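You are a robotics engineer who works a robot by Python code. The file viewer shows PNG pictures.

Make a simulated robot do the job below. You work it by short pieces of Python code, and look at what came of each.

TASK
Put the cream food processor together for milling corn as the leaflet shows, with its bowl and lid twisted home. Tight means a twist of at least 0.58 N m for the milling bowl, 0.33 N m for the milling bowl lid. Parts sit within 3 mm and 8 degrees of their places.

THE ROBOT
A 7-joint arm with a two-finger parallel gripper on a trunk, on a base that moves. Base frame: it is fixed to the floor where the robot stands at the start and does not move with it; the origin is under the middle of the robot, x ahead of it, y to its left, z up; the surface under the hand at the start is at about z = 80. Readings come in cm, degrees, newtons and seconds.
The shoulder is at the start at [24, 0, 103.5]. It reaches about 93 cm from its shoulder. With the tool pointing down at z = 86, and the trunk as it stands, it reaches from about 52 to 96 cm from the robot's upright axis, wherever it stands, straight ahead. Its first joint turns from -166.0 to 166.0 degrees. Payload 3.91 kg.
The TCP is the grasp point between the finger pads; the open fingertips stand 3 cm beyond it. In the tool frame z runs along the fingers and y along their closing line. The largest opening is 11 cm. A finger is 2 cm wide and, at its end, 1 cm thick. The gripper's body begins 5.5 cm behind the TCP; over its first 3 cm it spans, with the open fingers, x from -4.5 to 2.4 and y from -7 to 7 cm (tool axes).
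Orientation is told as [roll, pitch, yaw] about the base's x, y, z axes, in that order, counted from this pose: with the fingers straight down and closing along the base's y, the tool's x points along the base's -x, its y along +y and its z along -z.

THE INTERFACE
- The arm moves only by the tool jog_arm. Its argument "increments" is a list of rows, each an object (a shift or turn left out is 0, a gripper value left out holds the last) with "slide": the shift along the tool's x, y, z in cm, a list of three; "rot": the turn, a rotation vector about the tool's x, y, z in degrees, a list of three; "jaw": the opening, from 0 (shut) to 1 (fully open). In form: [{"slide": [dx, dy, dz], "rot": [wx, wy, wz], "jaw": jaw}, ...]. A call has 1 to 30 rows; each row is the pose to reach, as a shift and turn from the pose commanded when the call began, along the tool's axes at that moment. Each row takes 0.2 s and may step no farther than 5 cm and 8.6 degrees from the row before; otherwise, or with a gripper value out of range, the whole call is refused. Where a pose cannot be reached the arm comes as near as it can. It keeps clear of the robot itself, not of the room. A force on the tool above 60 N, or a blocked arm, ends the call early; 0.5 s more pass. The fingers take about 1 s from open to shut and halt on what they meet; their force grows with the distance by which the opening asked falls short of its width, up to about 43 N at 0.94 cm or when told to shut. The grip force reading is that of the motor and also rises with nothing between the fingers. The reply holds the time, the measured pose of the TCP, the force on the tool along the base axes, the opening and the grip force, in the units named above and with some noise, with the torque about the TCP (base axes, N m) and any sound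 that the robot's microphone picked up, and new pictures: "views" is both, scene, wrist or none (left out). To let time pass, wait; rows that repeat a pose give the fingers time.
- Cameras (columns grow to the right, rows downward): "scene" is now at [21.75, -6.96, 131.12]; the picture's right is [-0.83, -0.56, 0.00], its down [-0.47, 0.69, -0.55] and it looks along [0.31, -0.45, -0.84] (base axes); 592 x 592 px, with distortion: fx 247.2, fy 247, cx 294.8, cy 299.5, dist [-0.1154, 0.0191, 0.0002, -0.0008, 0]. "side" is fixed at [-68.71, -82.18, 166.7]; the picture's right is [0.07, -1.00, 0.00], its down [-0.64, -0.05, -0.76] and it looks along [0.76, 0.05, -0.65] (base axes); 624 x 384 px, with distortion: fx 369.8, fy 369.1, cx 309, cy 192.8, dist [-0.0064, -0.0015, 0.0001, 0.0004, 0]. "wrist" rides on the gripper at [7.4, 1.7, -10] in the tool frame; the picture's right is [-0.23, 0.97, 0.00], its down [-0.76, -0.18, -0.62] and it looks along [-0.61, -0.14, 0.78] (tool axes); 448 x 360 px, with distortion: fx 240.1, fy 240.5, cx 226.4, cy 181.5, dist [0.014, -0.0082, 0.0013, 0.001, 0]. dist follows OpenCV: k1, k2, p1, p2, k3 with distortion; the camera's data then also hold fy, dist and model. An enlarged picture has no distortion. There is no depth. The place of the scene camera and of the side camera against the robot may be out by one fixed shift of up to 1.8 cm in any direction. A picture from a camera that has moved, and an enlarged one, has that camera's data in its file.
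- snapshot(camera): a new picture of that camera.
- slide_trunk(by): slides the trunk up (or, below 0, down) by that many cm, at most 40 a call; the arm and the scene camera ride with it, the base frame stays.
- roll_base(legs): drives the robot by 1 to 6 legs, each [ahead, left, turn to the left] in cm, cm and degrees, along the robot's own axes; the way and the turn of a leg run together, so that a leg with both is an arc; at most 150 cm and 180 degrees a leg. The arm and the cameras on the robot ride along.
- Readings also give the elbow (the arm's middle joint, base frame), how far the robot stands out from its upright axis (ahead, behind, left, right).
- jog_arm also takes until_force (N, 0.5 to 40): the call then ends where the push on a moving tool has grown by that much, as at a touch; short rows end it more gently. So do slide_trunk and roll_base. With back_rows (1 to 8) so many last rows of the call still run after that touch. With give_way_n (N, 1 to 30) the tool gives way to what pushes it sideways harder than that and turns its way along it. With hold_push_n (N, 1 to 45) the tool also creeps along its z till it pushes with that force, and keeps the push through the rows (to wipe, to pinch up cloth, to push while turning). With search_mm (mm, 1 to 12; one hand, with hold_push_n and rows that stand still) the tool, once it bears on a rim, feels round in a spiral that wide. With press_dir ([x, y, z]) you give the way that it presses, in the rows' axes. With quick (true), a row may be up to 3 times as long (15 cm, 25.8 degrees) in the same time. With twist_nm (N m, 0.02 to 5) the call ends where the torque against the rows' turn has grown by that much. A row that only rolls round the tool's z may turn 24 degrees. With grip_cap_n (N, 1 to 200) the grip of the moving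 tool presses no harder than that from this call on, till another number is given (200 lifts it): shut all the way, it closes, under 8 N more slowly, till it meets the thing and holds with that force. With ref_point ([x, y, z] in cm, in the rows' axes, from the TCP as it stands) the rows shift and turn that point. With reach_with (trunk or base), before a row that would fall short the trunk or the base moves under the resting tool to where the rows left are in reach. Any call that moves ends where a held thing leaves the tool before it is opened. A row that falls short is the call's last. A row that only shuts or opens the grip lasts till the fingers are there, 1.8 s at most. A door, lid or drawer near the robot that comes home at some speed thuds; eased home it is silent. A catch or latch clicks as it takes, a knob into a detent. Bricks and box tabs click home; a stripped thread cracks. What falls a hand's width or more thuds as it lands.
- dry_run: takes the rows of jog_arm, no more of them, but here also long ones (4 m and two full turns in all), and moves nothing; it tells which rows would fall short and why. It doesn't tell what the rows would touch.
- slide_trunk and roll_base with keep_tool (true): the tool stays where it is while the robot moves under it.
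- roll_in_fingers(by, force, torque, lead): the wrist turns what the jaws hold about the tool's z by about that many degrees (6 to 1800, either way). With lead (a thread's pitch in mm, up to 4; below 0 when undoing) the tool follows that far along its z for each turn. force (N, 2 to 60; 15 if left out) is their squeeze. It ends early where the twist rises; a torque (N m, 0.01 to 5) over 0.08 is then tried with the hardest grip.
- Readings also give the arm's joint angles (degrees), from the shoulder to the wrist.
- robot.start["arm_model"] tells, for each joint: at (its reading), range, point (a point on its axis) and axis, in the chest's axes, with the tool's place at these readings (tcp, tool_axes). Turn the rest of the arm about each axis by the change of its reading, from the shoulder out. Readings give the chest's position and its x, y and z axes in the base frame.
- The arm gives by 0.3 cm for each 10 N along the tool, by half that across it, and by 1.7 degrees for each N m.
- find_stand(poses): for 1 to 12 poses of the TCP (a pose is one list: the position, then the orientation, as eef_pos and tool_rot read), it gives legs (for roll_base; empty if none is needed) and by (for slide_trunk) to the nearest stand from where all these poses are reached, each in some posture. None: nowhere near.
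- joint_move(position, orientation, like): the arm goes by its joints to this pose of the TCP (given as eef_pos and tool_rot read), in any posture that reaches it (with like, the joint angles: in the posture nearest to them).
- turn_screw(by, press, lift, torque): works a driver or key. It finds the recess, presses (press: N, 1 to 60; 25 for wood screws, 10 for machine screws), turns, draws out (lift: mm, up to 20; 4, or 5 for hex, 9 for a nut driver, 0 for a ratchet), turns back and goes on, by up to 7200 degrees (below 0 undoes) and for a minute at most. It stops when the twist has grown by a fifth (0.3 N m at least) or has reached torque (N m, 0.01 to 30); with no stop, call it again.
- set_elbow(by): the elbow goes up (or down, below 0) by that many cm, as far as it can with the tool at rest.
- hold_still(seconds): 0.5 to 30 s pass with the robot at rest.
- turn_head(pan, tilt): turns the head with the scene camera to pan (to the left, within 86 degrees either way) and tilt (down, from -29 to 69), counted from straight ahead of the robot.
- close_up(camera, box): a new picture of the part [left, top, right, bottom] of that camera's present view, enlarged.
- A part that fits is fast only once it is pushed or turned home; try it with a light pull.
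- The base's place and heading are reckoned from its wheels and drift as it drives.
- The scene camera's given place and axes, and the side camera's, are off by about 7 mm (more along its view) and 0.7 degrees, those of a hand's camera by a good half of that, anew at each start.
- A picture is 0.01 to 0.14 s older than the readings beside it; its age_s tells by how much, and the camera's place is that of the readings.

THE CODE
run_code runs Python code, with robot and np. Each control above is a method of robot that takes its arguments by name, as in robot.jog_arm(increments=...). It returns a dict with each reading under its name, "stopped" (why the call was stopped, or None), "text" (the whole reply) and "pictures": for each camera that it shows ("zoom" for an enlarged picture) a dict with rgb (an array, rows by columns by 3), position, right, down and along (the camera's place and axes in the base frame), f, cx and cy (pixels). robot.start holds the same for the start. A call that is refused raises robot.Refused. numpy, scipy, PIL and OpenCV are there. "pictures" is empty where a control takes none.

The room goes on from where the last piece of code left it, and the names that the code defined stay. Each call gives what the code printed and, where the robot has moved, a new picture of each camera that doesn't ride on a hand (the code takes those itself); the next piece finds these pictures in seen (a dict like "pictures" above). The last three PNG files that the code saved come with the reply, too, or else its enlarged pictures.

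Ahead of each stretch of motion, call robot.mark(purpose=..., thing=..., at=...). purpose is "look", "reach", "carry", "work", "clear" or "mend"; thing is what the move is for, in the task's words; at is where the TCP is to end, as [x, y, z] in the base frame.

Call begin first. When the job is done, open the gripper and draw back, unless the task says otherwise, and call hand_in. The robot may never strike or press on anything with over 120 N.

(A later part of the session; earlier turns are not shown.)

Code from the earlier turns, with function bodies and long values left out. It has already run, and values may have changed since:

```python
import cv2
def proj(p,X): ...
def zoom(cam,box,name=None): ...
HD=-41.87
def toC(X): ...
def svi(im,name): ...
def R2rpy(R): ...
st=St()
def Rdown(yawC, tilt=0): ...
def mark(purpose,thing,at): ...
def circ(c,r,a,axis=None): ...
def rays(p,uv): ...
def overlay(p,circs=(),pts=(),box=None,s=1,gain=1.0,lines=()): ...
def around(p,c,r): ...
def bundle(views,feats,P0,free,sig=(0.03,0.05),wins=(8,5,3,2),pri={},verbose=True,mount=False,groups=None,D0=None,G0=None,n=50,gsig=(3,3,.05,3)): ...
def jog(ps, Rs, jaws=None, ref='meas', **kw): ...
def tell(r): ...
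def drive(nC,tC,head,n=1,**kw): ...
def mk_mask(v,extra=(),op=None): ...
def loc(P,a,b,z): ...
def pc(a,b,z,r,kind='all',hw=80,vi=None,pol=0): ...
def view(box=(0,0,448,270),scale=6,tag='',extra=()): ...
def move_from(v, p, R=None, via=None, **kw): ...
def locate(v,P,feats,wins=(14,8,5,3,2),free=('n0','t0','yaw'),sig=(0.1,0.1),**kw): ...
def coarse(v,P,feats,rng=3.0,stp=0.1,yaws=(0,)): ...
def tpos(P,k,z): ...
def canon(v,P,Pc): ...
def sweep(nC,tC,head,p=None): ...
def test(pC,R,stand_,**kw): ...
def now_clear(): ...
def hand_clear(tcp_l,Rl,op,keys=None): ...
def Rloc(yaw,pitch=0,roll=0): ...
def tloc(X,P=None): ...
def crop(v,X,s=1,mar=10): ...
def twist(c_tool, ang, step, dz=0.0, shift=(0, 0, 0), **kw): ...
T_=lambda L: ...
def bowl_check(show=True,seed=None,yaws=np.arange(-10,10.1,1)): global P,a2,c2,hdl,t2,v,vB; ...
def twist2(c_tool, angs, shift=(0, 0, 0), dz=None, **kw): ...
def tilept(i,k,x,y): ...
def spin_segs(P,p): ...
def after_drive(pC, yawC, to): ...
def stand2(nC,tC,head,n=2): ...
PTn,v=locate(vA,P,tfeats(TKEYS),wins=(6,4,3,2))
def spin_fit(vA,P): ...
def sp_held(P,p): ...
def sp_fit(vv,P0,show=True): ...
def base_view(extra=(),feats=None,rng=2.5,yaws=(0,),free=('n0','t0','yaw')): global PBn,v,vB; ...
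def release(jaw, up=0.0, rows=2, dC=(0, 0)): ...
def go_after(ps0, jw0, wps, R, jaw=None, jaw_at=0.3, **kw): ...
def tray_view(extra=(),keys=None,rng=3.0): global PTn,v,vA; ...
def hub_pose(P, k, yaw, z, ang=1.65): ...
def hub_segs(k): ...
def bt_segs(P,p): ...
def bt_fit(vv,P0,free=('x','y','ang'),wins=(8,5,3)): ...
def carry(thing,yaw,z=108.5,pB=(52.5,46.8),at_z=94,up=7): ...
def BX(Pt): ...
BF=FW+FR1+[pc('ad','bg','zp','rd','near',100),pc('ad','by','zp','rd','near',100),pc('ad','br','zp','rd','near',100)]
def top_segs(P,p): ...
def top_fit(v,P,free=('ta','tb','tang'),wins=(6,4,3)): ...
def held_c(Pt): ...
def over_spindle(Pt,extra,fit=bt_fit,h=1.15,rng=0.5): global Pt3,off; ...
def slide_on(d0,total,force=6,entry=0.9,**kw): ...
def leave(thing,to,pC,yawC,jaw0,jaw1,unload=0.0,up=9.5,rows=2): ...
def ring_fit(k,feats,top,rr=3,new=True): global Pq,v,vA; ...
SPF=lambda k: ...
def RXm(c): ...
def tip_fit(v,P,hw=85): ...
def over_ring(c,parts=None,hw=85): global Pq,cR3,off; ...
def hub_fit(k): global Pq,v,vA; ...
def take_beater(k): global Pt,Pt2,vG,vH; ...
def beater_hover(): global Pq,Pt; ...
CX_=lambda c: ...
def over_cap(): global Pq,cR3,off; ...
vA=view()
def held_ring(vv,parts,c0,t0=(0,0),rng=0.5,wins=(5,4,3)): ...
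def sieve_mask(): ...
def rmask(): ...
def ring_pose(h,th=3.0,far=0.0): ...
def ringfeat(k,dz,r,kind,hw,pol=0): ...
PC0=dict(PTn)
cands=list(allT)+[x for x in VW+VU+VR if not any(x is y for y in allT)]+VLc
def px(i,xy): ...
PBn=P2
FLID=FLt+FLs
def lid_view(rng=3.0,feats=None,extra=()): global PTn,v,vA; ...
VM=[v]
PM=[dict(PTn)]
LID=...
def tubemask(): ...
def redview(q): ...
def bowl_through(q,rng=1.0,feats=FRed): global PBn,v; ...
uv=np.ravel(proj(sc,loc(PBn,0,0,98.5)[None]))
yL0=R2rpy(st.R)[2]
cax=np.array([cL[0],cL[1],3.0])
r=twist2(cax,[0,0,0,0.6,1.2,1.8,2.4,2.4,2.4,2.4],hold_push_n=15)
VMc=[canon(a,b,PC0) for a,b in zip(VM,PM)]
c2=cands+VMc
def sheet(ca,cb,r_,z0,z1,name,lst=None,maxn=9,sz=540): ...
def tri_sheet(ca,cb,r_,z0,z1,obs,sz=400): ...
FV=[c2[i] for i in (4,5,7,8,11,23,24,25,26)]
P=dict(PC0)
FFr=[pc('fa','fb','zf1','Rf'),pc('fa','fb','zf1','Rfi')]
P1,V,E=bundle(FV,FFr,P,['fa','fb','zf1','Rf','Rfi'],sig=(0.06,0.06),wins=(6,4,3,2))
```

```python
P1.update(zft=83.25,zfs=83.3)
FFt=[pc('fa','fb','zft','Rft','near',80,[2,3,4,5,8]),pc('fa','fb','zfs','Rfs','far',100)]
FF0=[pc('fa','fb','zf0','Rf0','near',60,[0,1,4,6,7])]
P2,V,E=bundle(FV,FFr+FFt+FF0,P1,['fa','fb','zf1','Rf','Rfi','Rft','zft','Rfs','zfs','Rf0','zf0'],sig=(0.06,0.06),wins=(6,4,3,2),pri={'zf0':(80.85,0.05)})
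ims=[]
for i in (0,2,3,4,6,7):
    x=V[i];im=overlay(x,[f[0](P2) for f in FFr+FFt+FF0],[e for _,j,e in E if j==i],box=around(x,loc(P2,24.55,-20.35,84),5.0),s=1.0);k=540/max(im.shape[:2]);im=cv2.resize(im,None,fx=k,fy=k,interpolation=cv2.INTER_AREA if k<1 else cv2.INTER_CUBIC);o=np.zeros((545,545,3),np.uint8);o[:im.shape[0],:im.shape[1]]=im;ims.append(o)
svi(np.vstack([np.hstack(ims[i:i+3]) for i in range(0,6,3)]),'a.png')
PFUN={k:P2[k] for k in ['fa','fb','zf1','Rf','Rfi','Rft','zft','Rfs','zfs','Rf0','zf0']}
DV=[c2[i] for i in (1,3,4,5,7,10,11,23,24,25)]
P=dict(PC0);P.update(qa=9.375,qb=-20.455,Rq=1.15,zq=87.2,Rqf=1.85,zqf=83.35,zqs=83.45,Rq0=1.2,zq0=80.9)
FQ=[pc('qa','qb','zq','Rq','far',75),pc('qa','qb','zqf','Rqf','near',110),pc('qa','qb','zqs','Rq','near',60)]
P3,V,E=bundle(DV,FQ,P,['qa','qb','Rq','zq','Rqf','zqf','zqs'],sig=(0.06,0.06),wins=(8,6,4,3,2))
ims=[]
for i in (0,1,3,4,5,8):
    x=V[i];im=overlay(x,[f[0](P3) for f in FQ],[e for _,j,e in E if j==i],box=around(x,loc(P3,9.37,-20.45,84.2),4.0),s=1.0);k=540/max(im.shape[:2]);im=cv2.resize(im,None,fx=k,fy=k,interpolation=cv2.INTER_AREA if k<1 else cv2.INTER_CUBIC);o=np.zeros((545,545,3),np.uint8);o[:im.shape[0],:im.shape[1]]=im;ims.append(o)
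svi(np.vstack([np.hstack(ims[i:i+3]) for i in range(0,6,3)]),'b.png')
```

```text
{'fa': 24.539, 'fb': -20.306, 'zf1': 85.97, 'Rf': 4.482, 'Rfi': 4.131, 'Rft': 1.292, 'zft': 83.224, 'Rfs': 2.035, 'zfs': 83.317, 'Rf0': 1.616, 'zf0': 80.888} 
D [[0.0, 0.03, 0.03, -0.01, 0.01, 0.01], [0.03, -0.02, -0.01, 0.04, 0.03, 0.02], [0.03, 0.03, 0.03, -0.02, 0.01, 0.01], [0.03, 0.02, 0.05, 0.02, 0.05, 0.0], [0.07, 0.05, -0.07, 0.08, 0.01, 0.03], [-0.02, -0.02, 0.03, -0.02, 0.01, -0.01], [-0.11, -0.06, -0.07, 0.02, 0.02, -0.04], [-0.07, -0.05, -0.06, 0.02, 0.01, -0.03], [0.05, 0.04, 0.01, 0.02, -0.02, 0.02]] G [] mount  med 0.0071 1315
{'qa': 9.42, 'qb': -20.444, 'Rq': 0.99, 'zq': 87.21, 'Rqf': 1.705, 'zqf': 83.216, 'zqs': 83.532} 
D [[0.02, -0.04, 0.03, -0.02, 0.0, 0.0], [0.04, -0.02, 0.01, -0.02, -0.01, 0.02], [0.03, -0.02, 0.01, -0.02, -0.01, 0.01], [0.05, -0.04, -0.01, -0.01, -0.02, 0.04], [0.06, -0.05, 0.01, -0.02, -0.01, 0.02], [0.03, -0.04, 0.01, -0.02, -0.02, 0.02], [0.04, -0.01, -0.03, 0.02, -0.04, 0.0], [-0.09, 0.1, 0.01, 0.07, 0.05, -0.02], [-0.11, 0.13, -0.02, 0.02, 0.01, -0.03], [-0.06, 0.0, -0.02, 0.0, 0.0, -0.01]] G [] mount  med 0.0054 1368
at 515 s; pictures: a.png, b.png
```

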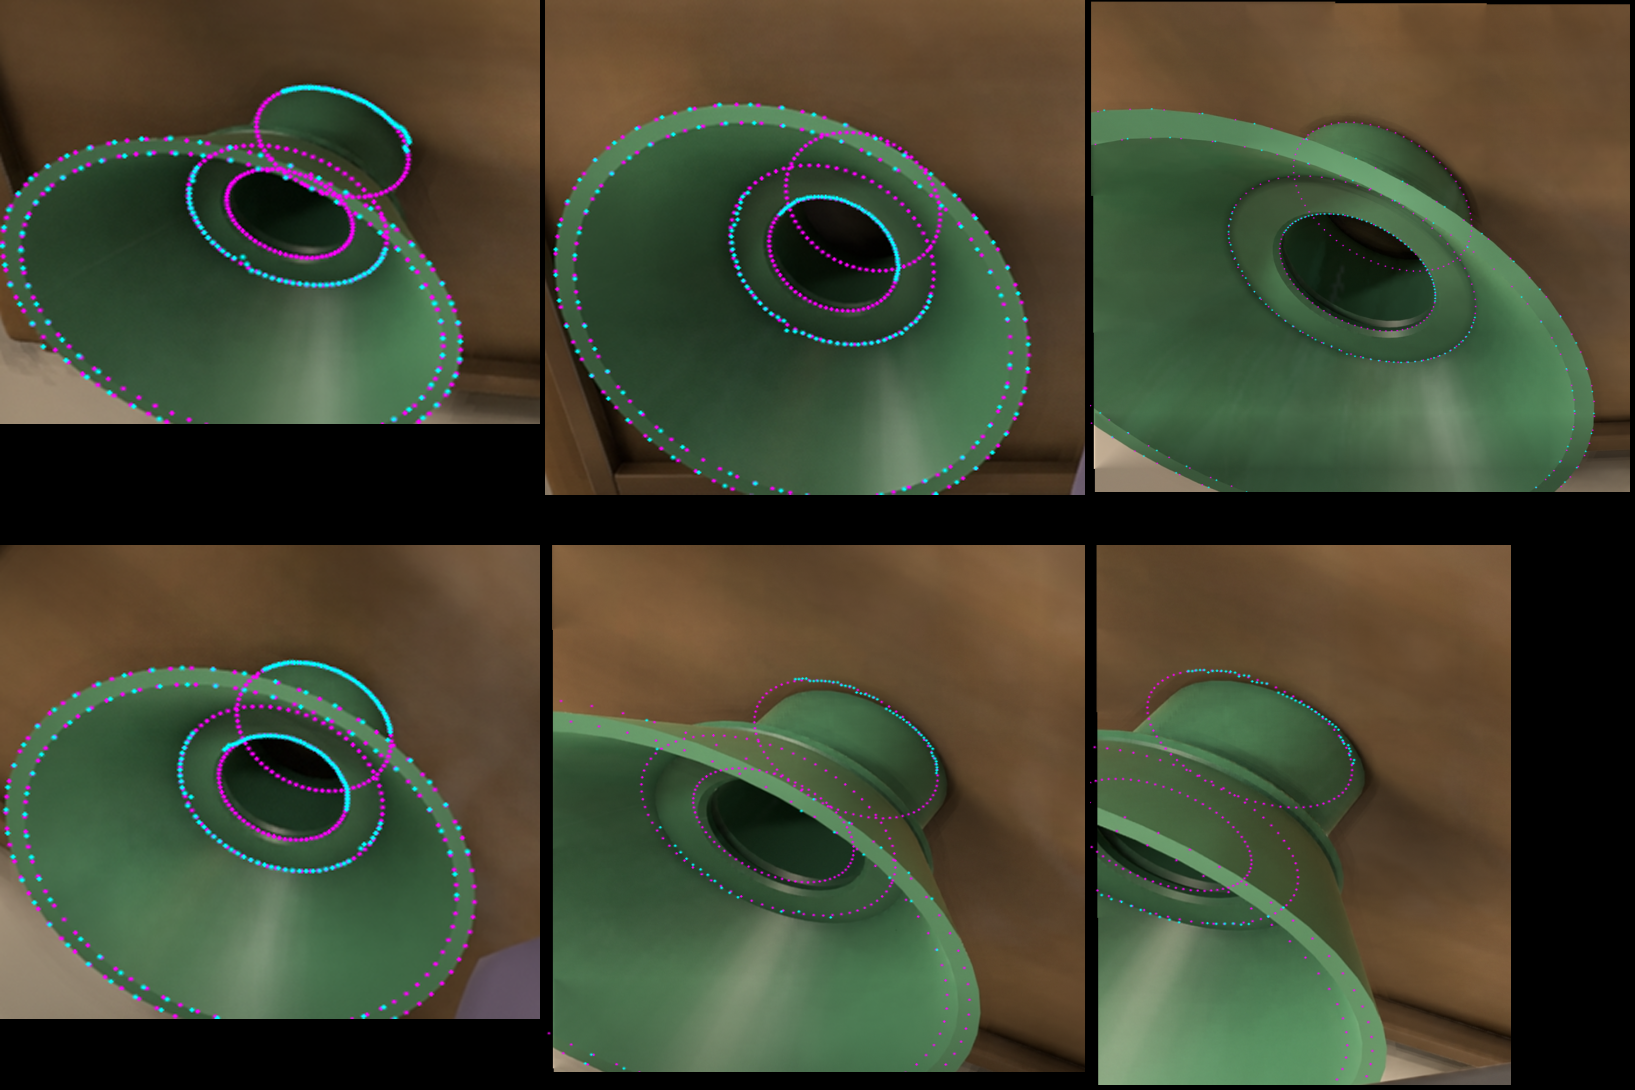

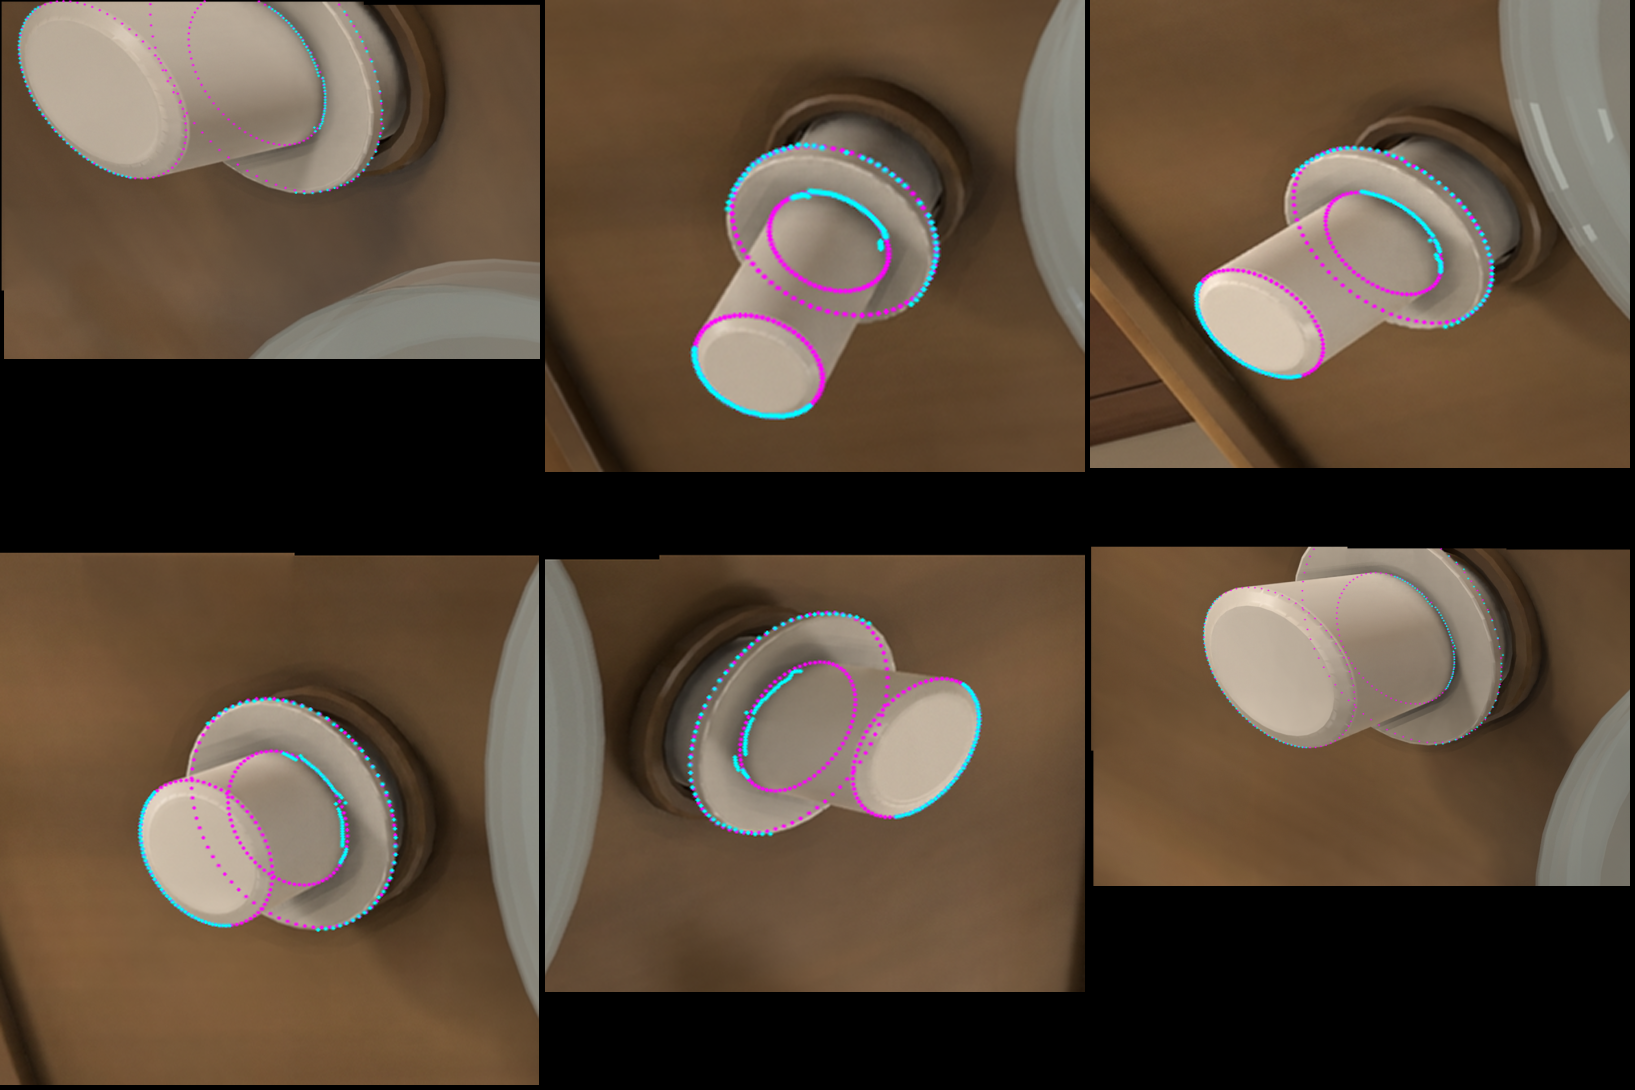

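```python
PQ={k:P3[k] for k in ['qa','qb','Rq','zq','Rqf','zqf','zqs']};PQ.update(qa=9.38,qb=-20.42);PFUN.update(fa=24.55,fb=-20.35,zf1=85.93,Rf=4.488,Rfi=4.136,zft=83.19,zfs=83.28)
PTn.update(PFUN);PTn.update(PQ)
FFUN=FFr+[pc('fa','fb','zft','Rft','near',80),pc('fa','fb','zfs','Rfs','far',100)]
Pq,v_=locate(VM[0],{**PTn,'n0':PM[0]['n0'],'t0':PM[0]['t0']},FLID+FFUN+FQ,wins=(8,6,4,3),sig=(0.05,0.05),n=70)
PTn.update(n0=Pq['n0'],t0=Pq['t0'],yaw=Pq['yaw'])
for yw in (0,10,20,30,45):
    print(yw,hand_clear(np.array([24.55,-20.35,87.6]),Rloc(yw),11,['wall','sill','pusher']))
for s_ in [(-3,-55,-53),(-3,-55,-60),(-3,-55,-66),(-3,-57,-50)]:
    test([79.55,-92.35,87.6],Rdown(15),s_)
    top,yw=after_drive([72,-91,112.5],15,s_);print('   pre-pose',toC(top),yw);sweep(*s_,p=top)
print(toC(st.p),R2rpy(st.R)[2]-HD)
```

```text
{'n0': 49.926, 't0': -69.278, 'yaw': 2.289} 
D [[0.0, -0.0, 0.02, 0.01, 0.04, -0.0]] G [] mount  med 0.0106 831
0 {'wall': 1.64, 'sill': 9.35, 'pusher': 8.23}
10 {'wall': 1.68, 'sill': 8.67, 'pusher': 8.08}
20 {'wall': 1.46, 'sill': 8.28, 'pusher': 7.87}
30 {'wall': 0.65, 'sill': 8.38, 'pusher': 8.06}
45 {'wall': -0.14, 'sill': 9.38, 'pusher': 8.95}
(-3, -55, -53) q [-8, 89, 99, 52, 85, 82, 110] err 0.00 elbow [ 56. -65. 113.] {'upper': 20.6, 'fore': 21.7, 'hand': 49.9, 'cam': 52.0}
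   pre-pose [ 69.776  35.823 112.5  ] 61.410531597424566
swing: max n 86.5, nearest to leaflet top 23.8, end [ 73.4 -88. ]
(-3, -55, -60) q [-19, 89, 99, 55, 86, 82, 111] err 0.00 elbow [ 56. -65. 113.] {'upper': 21.1, 'fore': 22.1, 'hand': 49.9, 'cam': 52.0}
   pre-pose [ 65.234  44.909 112.5  ] 68.41053159742457
swing: max n 87.3, nearest to leaflet top 24.2, end [ 73.4 -88. ]
(-3, -55, -66) q [-27, 89, 99, 56, 86, 82, 113] err 0.00 elbow [ 55. -66. 113.] {'upper': 22.0, 'fore': 23.0, 'hand': 49.9, 'cam': 52.0}
   pre-pose [ 60.484  52.207 112.5  ] 74.41053159742457
swing: max n 87.9, nearest to leaflet top 24.5, end [ 73.4 -88. ]
(-3, -57, -50) q [-7, 89, 99, 55, 86, 82, 109] err 0.00 elbow [ 57. -65. 113.] {'upper': 20.4, 'fore': 21.4, 'hand': 49.9, 'cam': 52.0}
   pre-pose [ 69.945  33.169 112.5  ] 58.410531597424566
swing: max n 85.5, nearest to leaflet top 22.8, end [ 73.3 -88. ]
[ 43.851  49.739 103.691] 85.87097397389687
at 515 s; pictures: none, as the robot has not moved
```

```python
for pt in (10,15,20):
    Rl=Rloc(10,pt);tcp=np.array([24.55,-20.35,85.9])-Rl[:,2]*1.6
    print(pt,Rl[:,2].round(2),hand_clear(tcp,Rl,11,['wall','sill','pusher']))
pt=15
for s_ in [(-3,-55,-53),(-3,-55,-60)]:
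    test([79.1,-92.4,87.45],Rdown(10,pt),s_)
    for pc_ in ([64,-86,112.5],[66,-88,112.5]):
        top,yw=after_drive(pc_,10,s_);print('   pre-pose',toC(top),yw);sweep(*s_,p=top)
        print(robot.find_stand(poses=[list(map(float,top))+list(map(float,R2rpy(Rdown(yw,pt))))])['text'][:200].replace('\n',' | '))
```

```text
10 [ 0.17  0.03 -0.98] {'wall': 3.76, 'sill': 9.01, 'pusher': 5.58}
15 [ 0.25  0.04 -0.97] {'wall': 4.44, 'sill': 9.23, 'pusher': 4.36}
20 [ 0.34  0.06 -0.94] {'wall': 5.14, 'sill': 9.47, 'pusher': 3.13}
(-3, -55, -53) q [-13, 89, 100, 69, 102, 77, 100] err 0.00 elbow [ 57. -62. 113.] {'upper': 17.9, 'fore': 18.9, 'hand': 49.0, 'cam': 51.4}
   pre-pose [ 60.739  33.113 112.5  ] 56.410531597424566
swing: max n 77.2, nearest to leaflet top 14.5, end [ 65.2 -83.3]
legs: [] | by: 0.0
   pre-pose [ 63.562  33.295 112.5  ] 56.410531597424566
swing: max n 79.8, nearest to leaflet top 17.1, end [ 67.3 -85.2]
legs: [] | by: 0.0
(-3, -55, -60) q [-24, 89, 100, 71, 102, 77, 101] err 0.00 elbow [ 56. -62. 113.] {'upper': 18.3, 'fore': 19.3, 'hand': 49.0, 'cam': 51.4}
   pre-pose [ 56.595  41.118 112.5  ] 63.410531597424566
swing: max n 77.9, nearest to leaflet top 14.8, end [ 65.2 -83.3]
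legs: [] | by: 0.0
   pre-pose [ 59.375  41.643 112.5  ] 63.410531597424566
swing: max n 80.6, nearest to leaflet top 17.5, end [ 67.3 -85.2]
legs: [] | by: 0.0
at 515 s; pictures: scene, side
```

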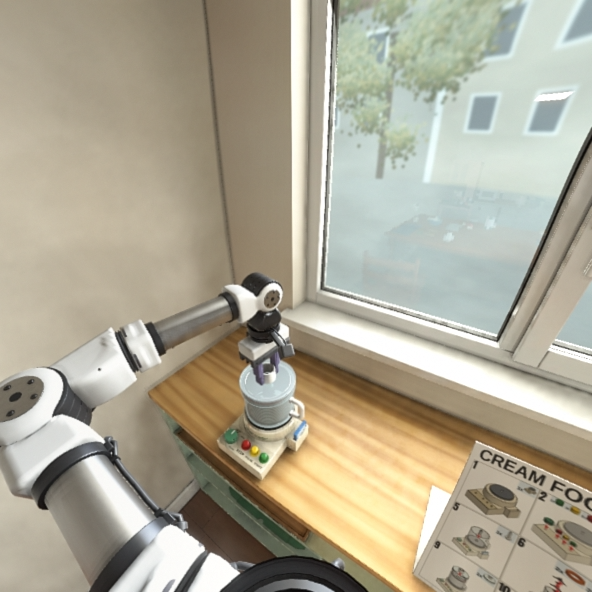

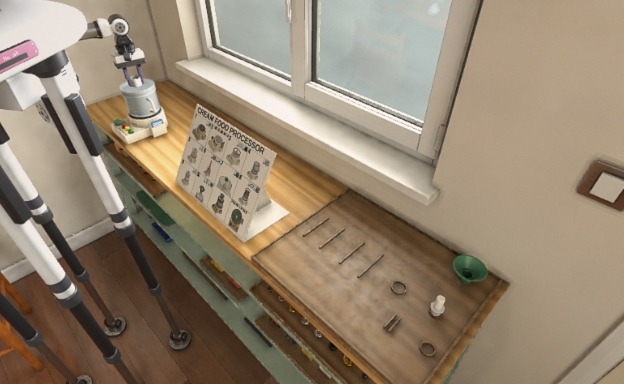

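```python
def stand3(nC,tC,head,n=2):
    o=toC(loc(PTn,nC-55,tC+72,0));r=drive(o[0],o[1],head+PTn['yaw'],n=n);print(r['stopped'],'stops',r.get('stops so far'));return r
toT=(-3,-55,-60);PITCH=12
top,yw=after_drive([64,-87,112.5],10+PTn['yaw'],toT);print(toC(top),yw)
mark('clear','milling bowl lid',top)
p=st.cp+[0,0,0.42]
r=go_after([p,p,p,p],[None,6.5/11,6.5/11,6.5/11],[p+[0,0,6.5],top],Rdown(yw,PITCH),jaw=11,jaw_at=0.3,rspan=(0.35,1),rad=3,step=3.2);print(r.get('heard'))
VS14=view();svi(cv2.resize(VS14['rgb'].astype(np.uint8),None,fx=0.55,fy=0.55,interpolation=cv2.INTER_AREA),'a.png')
z1=zoom('scene',[uv[0]-45,uv[1]-45,uv[0]+45,uv[1]+45]);svi(cv2.resize(z1['rgb'].astype(np.uint8),None,fx=2,fy=2,interpolation=cv2.INTER_CUBIC),'b.png')
```

```text
[ 57.421  40.554 112.5  ] 65.7
t=519.0 posC [ 57.54  40.24 111.88] elb [ 22.  50. 128.] F_C [ 0.7 -0.5  0.7] M_C [-0.02 -0.01 -0.01] open 11.01 grip 0.1 q [-41, 111, 80, 102, 79, 94, 90] trunk 2.5
    cam-pose [ 57.449  40.313 111.841] [ -0.003 -12.087  64.401] err [ 0.028 -0.241 -0.659] [ 0.03 -0.08 -1.3 ]
None
at 519 s; pictures: scene, side, a.png, b.png
```

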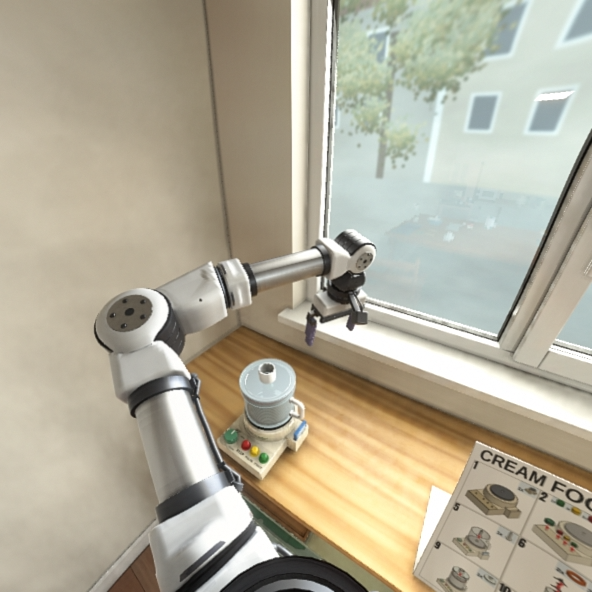

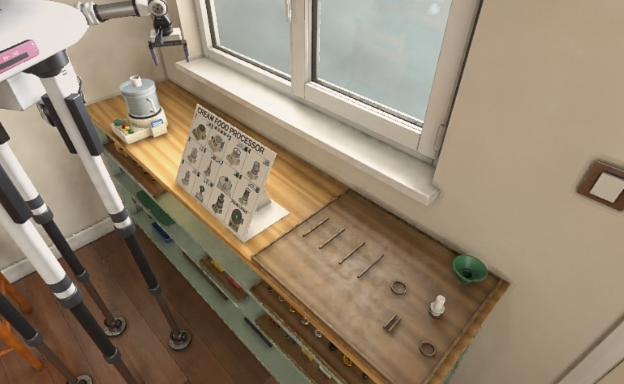

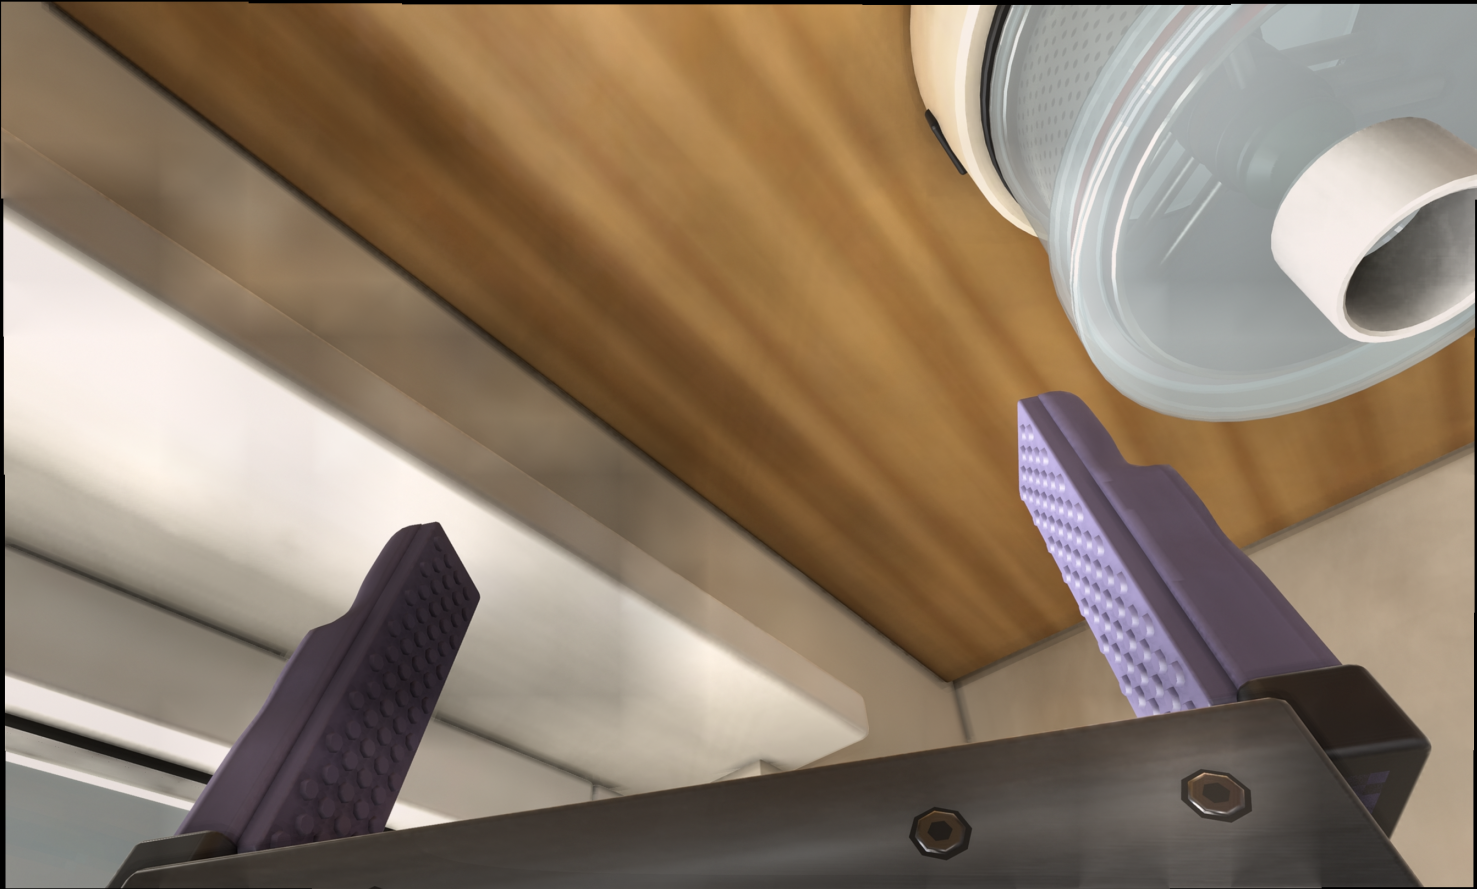

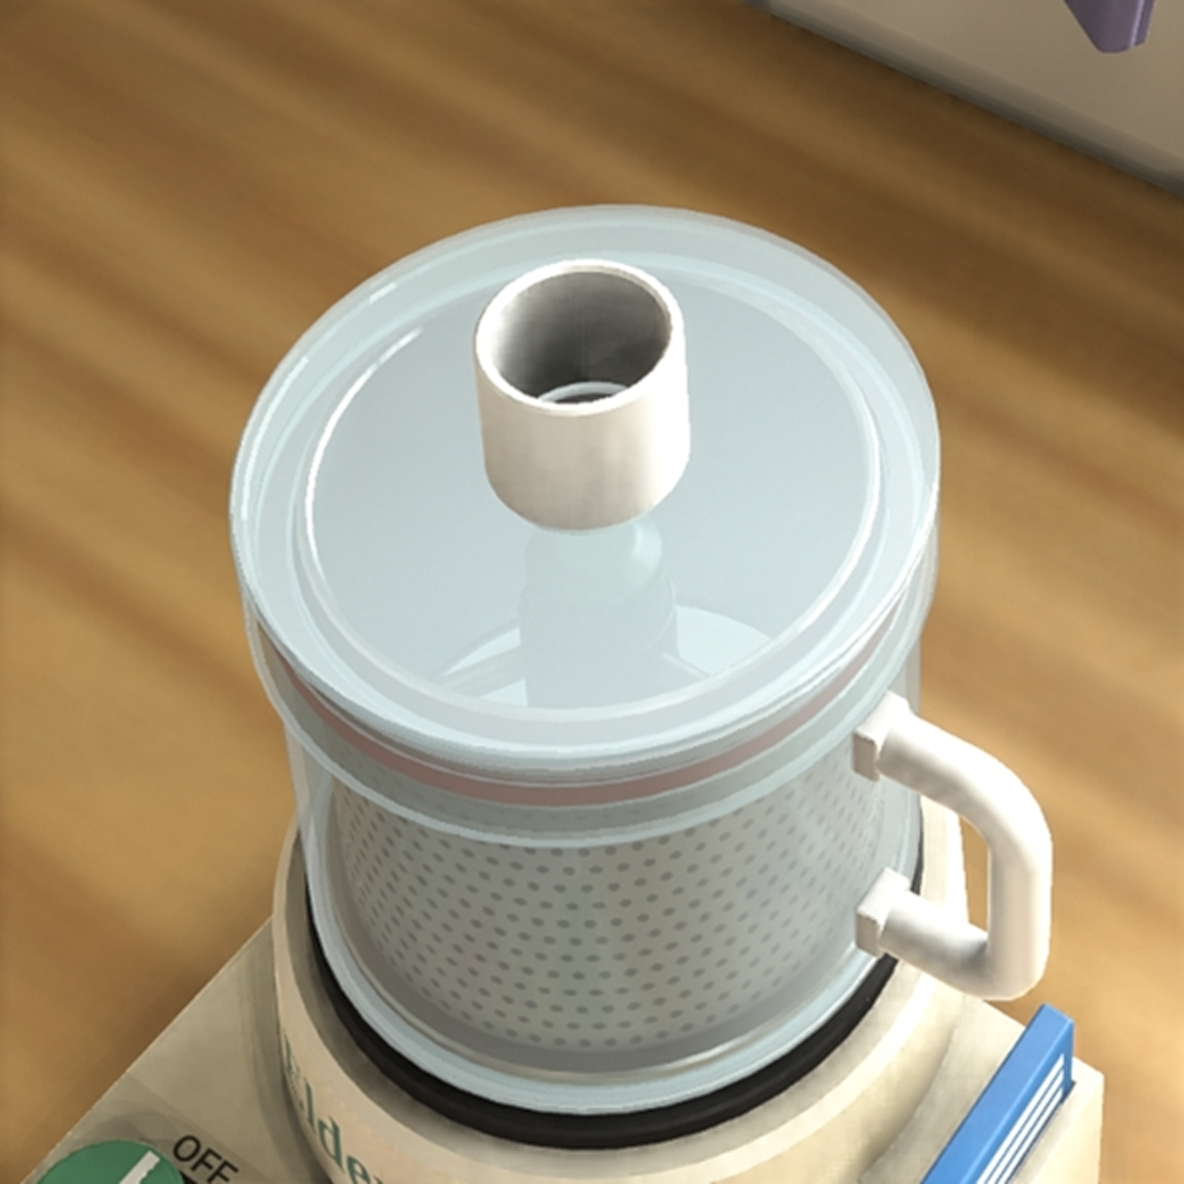

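```python
st.cp,st.cR=st.p.copy(),st.R.copy()
def lidfeat(r,h,kind,hw,pol=0): return (lambda P:(loc(P,0,0,P['lz']+h),r),kind,hw,None,pol)
FLB=[lidfeat(*x) for x in [(LID[0][0],LID[0][1],'far',80),LID[1],LID[2],(LID[3][0],LID[3][1],'far',80),(LID[4][0],LID[4][1],'near',55)]]
PBn['lz']=97.55
P1=coarse(VS14,PBn,FLB,rng=0.5,stp=0.05)
P2,v=locate(VS14,P1,FLB+[BF[2]],wins=(8,6,4,3),free=('n0','t0','lz'),sig=(0.04,0.05),n=90)
svi(overlay(v,[f[0](P2) for f in FLB],v['E'],s=0.55),'b.png');PBn=P2
mark('reach','funnel',tpos(PTn,'f',87.5))
r=stand3(*toT)
def tview(F_,rng=3.0,free=('n0','t0'),extra=()):
    global vA,PTn,v
    vA=view(extra=extra);P=coarse(vA,PTn,F_,rng=rng);PTn,v=locate(vA,P,F_,wins=(6,4,3,2),free=free,sig=(0.04,0.04),n=80)
    return overlay(v,[f[0](PTn) for f in F_],v['E'],s=0.55)
svi(tview(FFUN),'a.png');now_clear()
```

```text
coarse [3.42 0.1  0.05 0.  ]
{'n0': 44.023, 't0': 49.704, 'lz': 97.626} 
D [[0.0, 0.0, -0.03, -0.0, 0.0, -0.0]] G [] mount  med 0.0095 339
t=524.1 posC [ 59.37 -84.08 111.72] elb [ 45. -50. 128.] F_C [ 0.6  0.  -0.6] M_C [-0.04 -0.01 -0.04] open 11.01 grip 0.1 q [-41, 111, 80, 102, 79, 94, 90] trunk 2.5
    cam-pose [ 59.275 -84.147 111.888] [ -0.156 -12.099  11.588] err [0. 0. 0.] [0. 0. 0.]
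baseC [ -9.423 -55.111] -57.4
None stops 1
coarse [3.64 0.3  0.3  0.  ]
{'n0': 50.187, 't0': -68.994} 
D [[-0.0, -0.0, -0.01, 0.0, -0.01, -0.0]] G [] mount  med 0.0053 308
clear {'upper': 20.4, 'fore': 21.4, 'hand': 42.2, 'cam': 46.7}
at 524 s; pictures: scene, side, b.png, a.png
```

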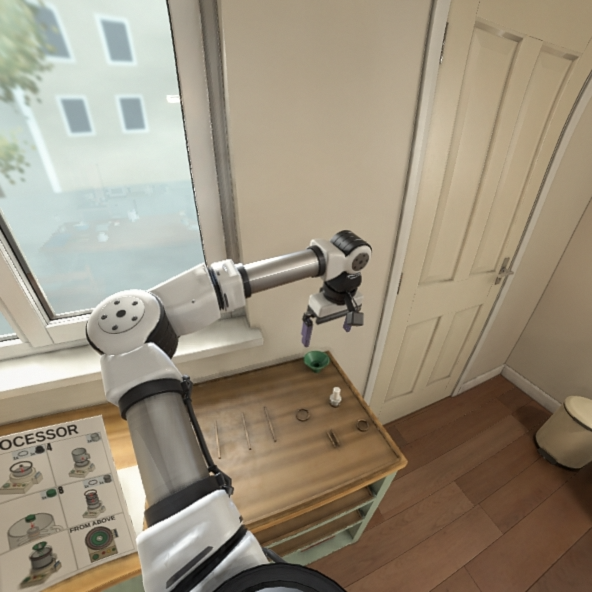

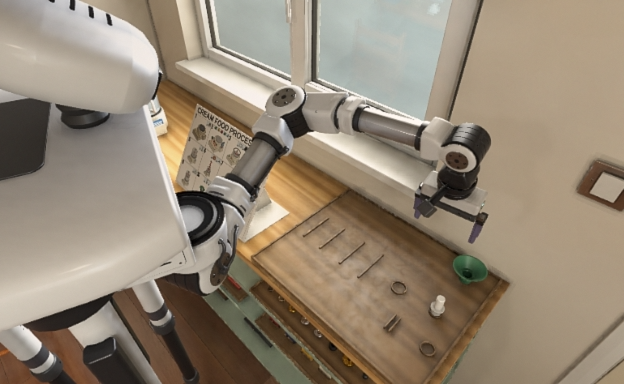

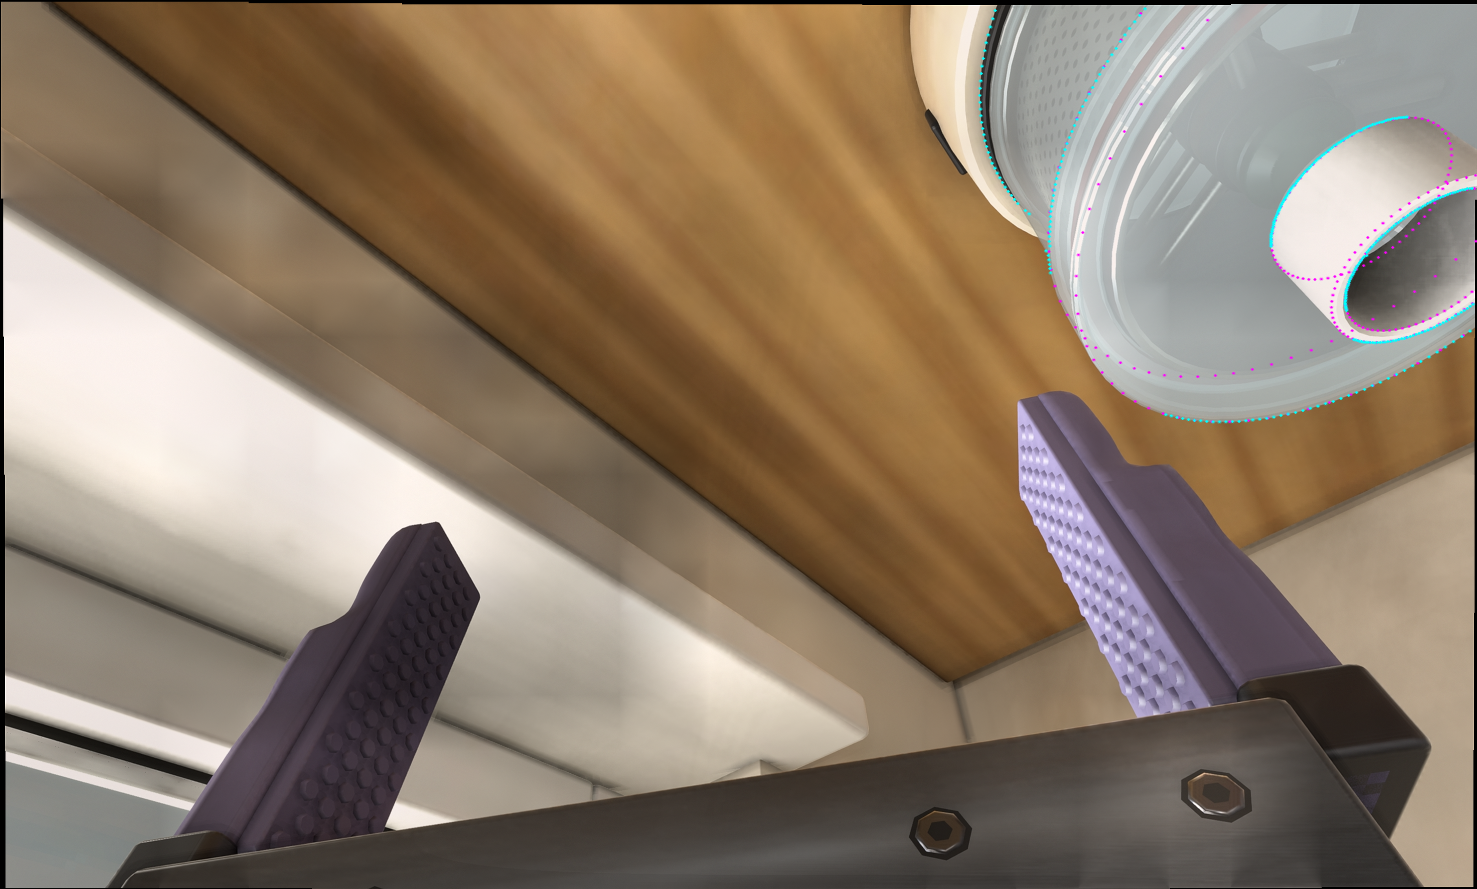

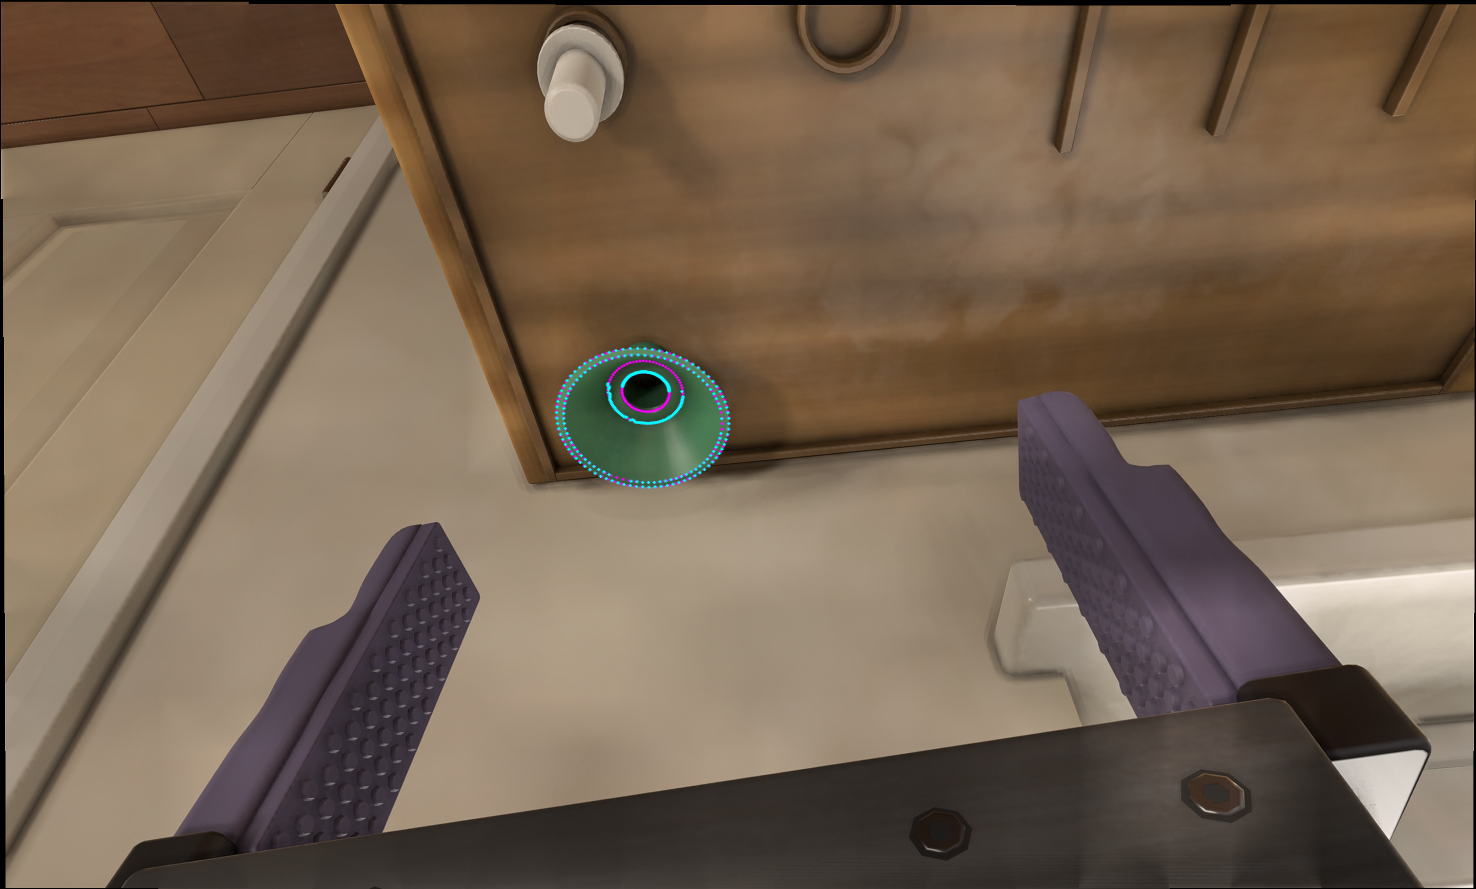

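```python
R=Rdown(10+PTn['yaw'],PITCH);g_=tpos(PTn,'f',85.9)-R[:,2]*1.6
p=g_-R[:,2]*3.2
move_from(v,p,R,via=[p-R[:,2]*7],step=3.6)
svi(tview(FFUN,rng=0.7),'a.png');print(v['tR'].T@(tpos(PTn,'f',85.9)-v['tp']));now_clear()
```

```text
t=526.5 posC [ 74.35 -88.84  90.55] elb [ 50. -60. 115.] F_C [ 0.8 -0.2 -0.1] M_C [-0.01  0.02 -0.01] open 11.01 grip 0.0 q [-24, 93, 100, 69, 95, 78, 106] trunk 2.5
    cam-pose [ 74.501 -88.656  90.537] [  0.082 -11.893  11.981] err [-0.016 -0.072 -0.136] [ 0.12  0.05 -0.29]
coarse [ 3.29 -0.2  -0.    0.  ]
{'n0': 50.064, 't0': -69.014} 
D [[-0.0, -0.0, 0.08, 0.0, 0.0, -0.0]] G [] mount  med 0.0032 306
[-0.026  0.147  4.833]
clear {'upper': 19.8, 'fore': 20.8, 'hand': 48.6, 'cam': 50.7}
at 527 s; pictures: scene, side, a.png
```

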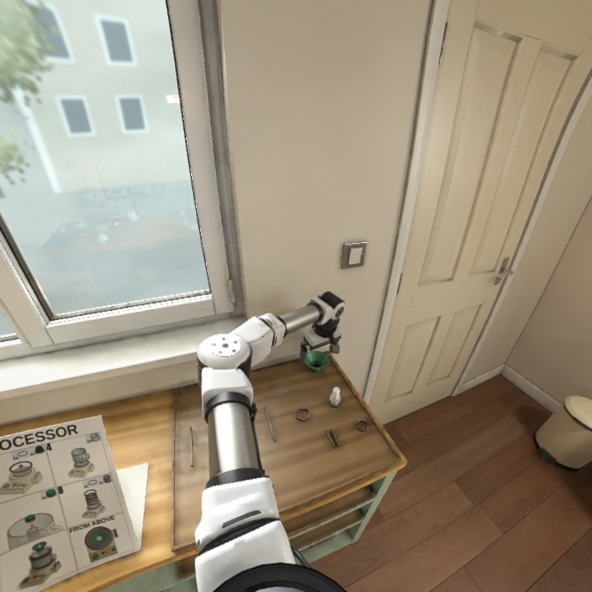

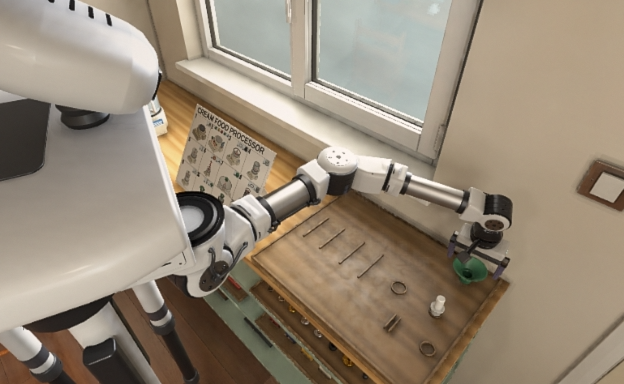

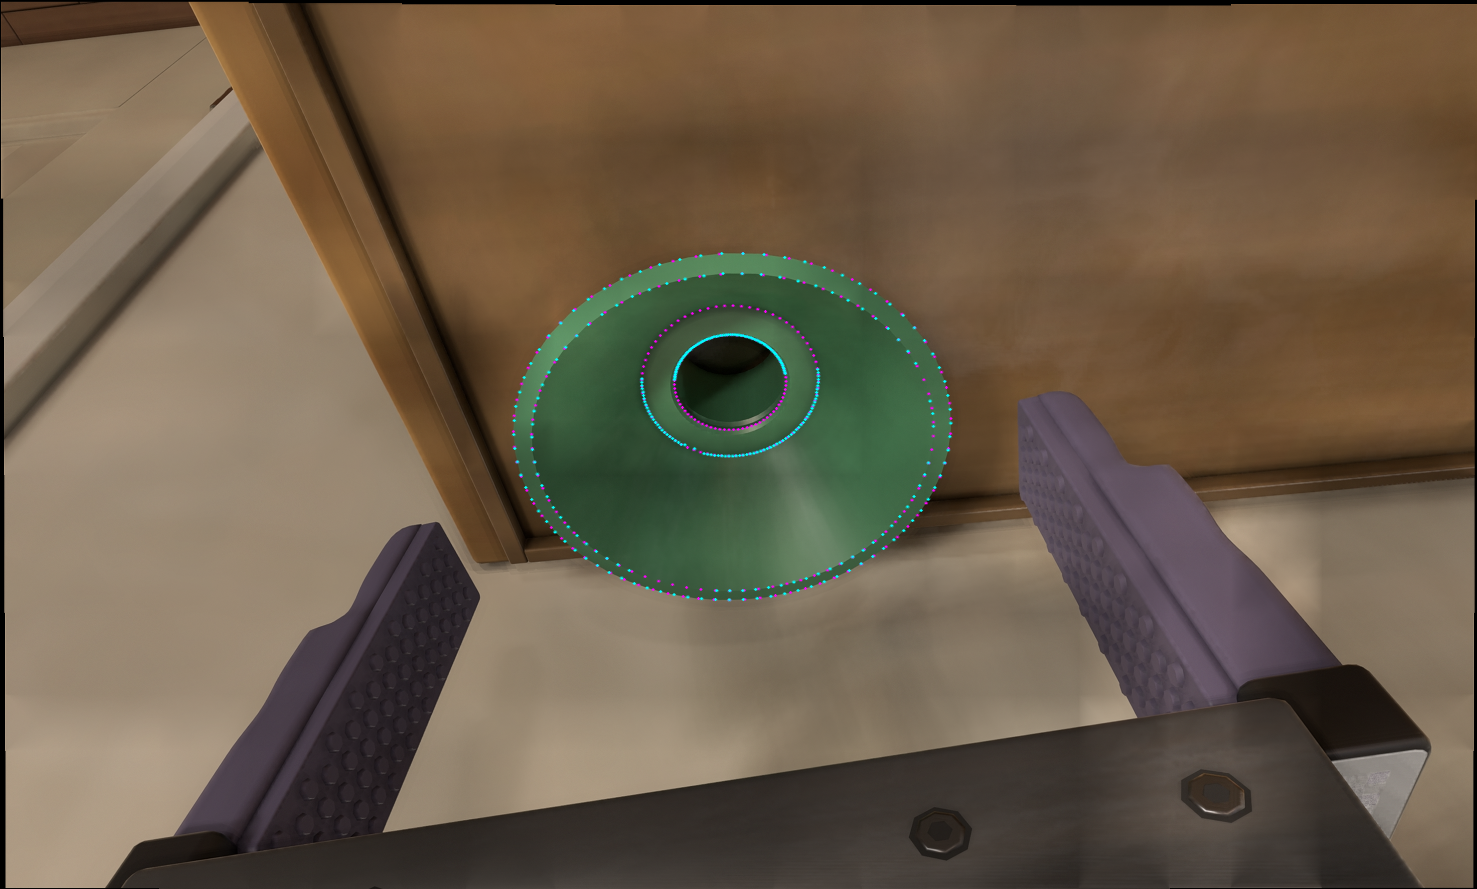

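```python
g_=tpos(PTn,'f',85.9)-R[:,2]*1.5
d=g_-v['tp'];Rn=R@v['tR'].T@st.cR
ps=[st.cp+d*f_ for f_ in(0.3,0.65,0.9,1,1,1)]
r=jog(ps,[Rn]*6,[None,None,None,10.0/11,10.0/11,0],ref='cmd',grip_cap_n=20);tell(r)
FUN=[(4.488,5.13,'all',80),(4.136,5.13,'all',80),(1.292,2.39,'near',80),(2.035,2.48,'far',100)]
q=view();c0=q['tR'].T@(tpos(PTn,'f',80.8)-q['tp']);print(c0)
cF,aF,tF,im=held_ring(q,FUN,c0,(0,-12),rng=0.25,wins=(10,6,4,3));print(q['tR']@aF);svi(im,'a.png')
```

```text
t=528.9 posC [ 74.92 -88.45  87.12] elb [ 50. -60. 114.] F_C [ 0.4 -0.4 -0.6] M_C [-0.03 -0.01  0.  ] open 8.87 grip 16.5 q [-23, 90, 102, 67, 97, 76, 106] trunk 2.5
     {'mean force': [-0.01, -0.06, 0.01]}
    cam-pose [ 75.049 -88.383  87.337] [ -0.081 -12.167  12.548] err [-0.13  -0.095 -0.081] [-0.02 -0.06 -0.05]
[ 0.957 -0.037  6.392]
centre [ 0.962 -0.003  6.495] tilt [ -0.11 -12.18] med 0.0031 [53, 50, 70, 64]
[ 0.    -0.001  1.   ]
at 529 s; pictures: scene, side, a.png
```

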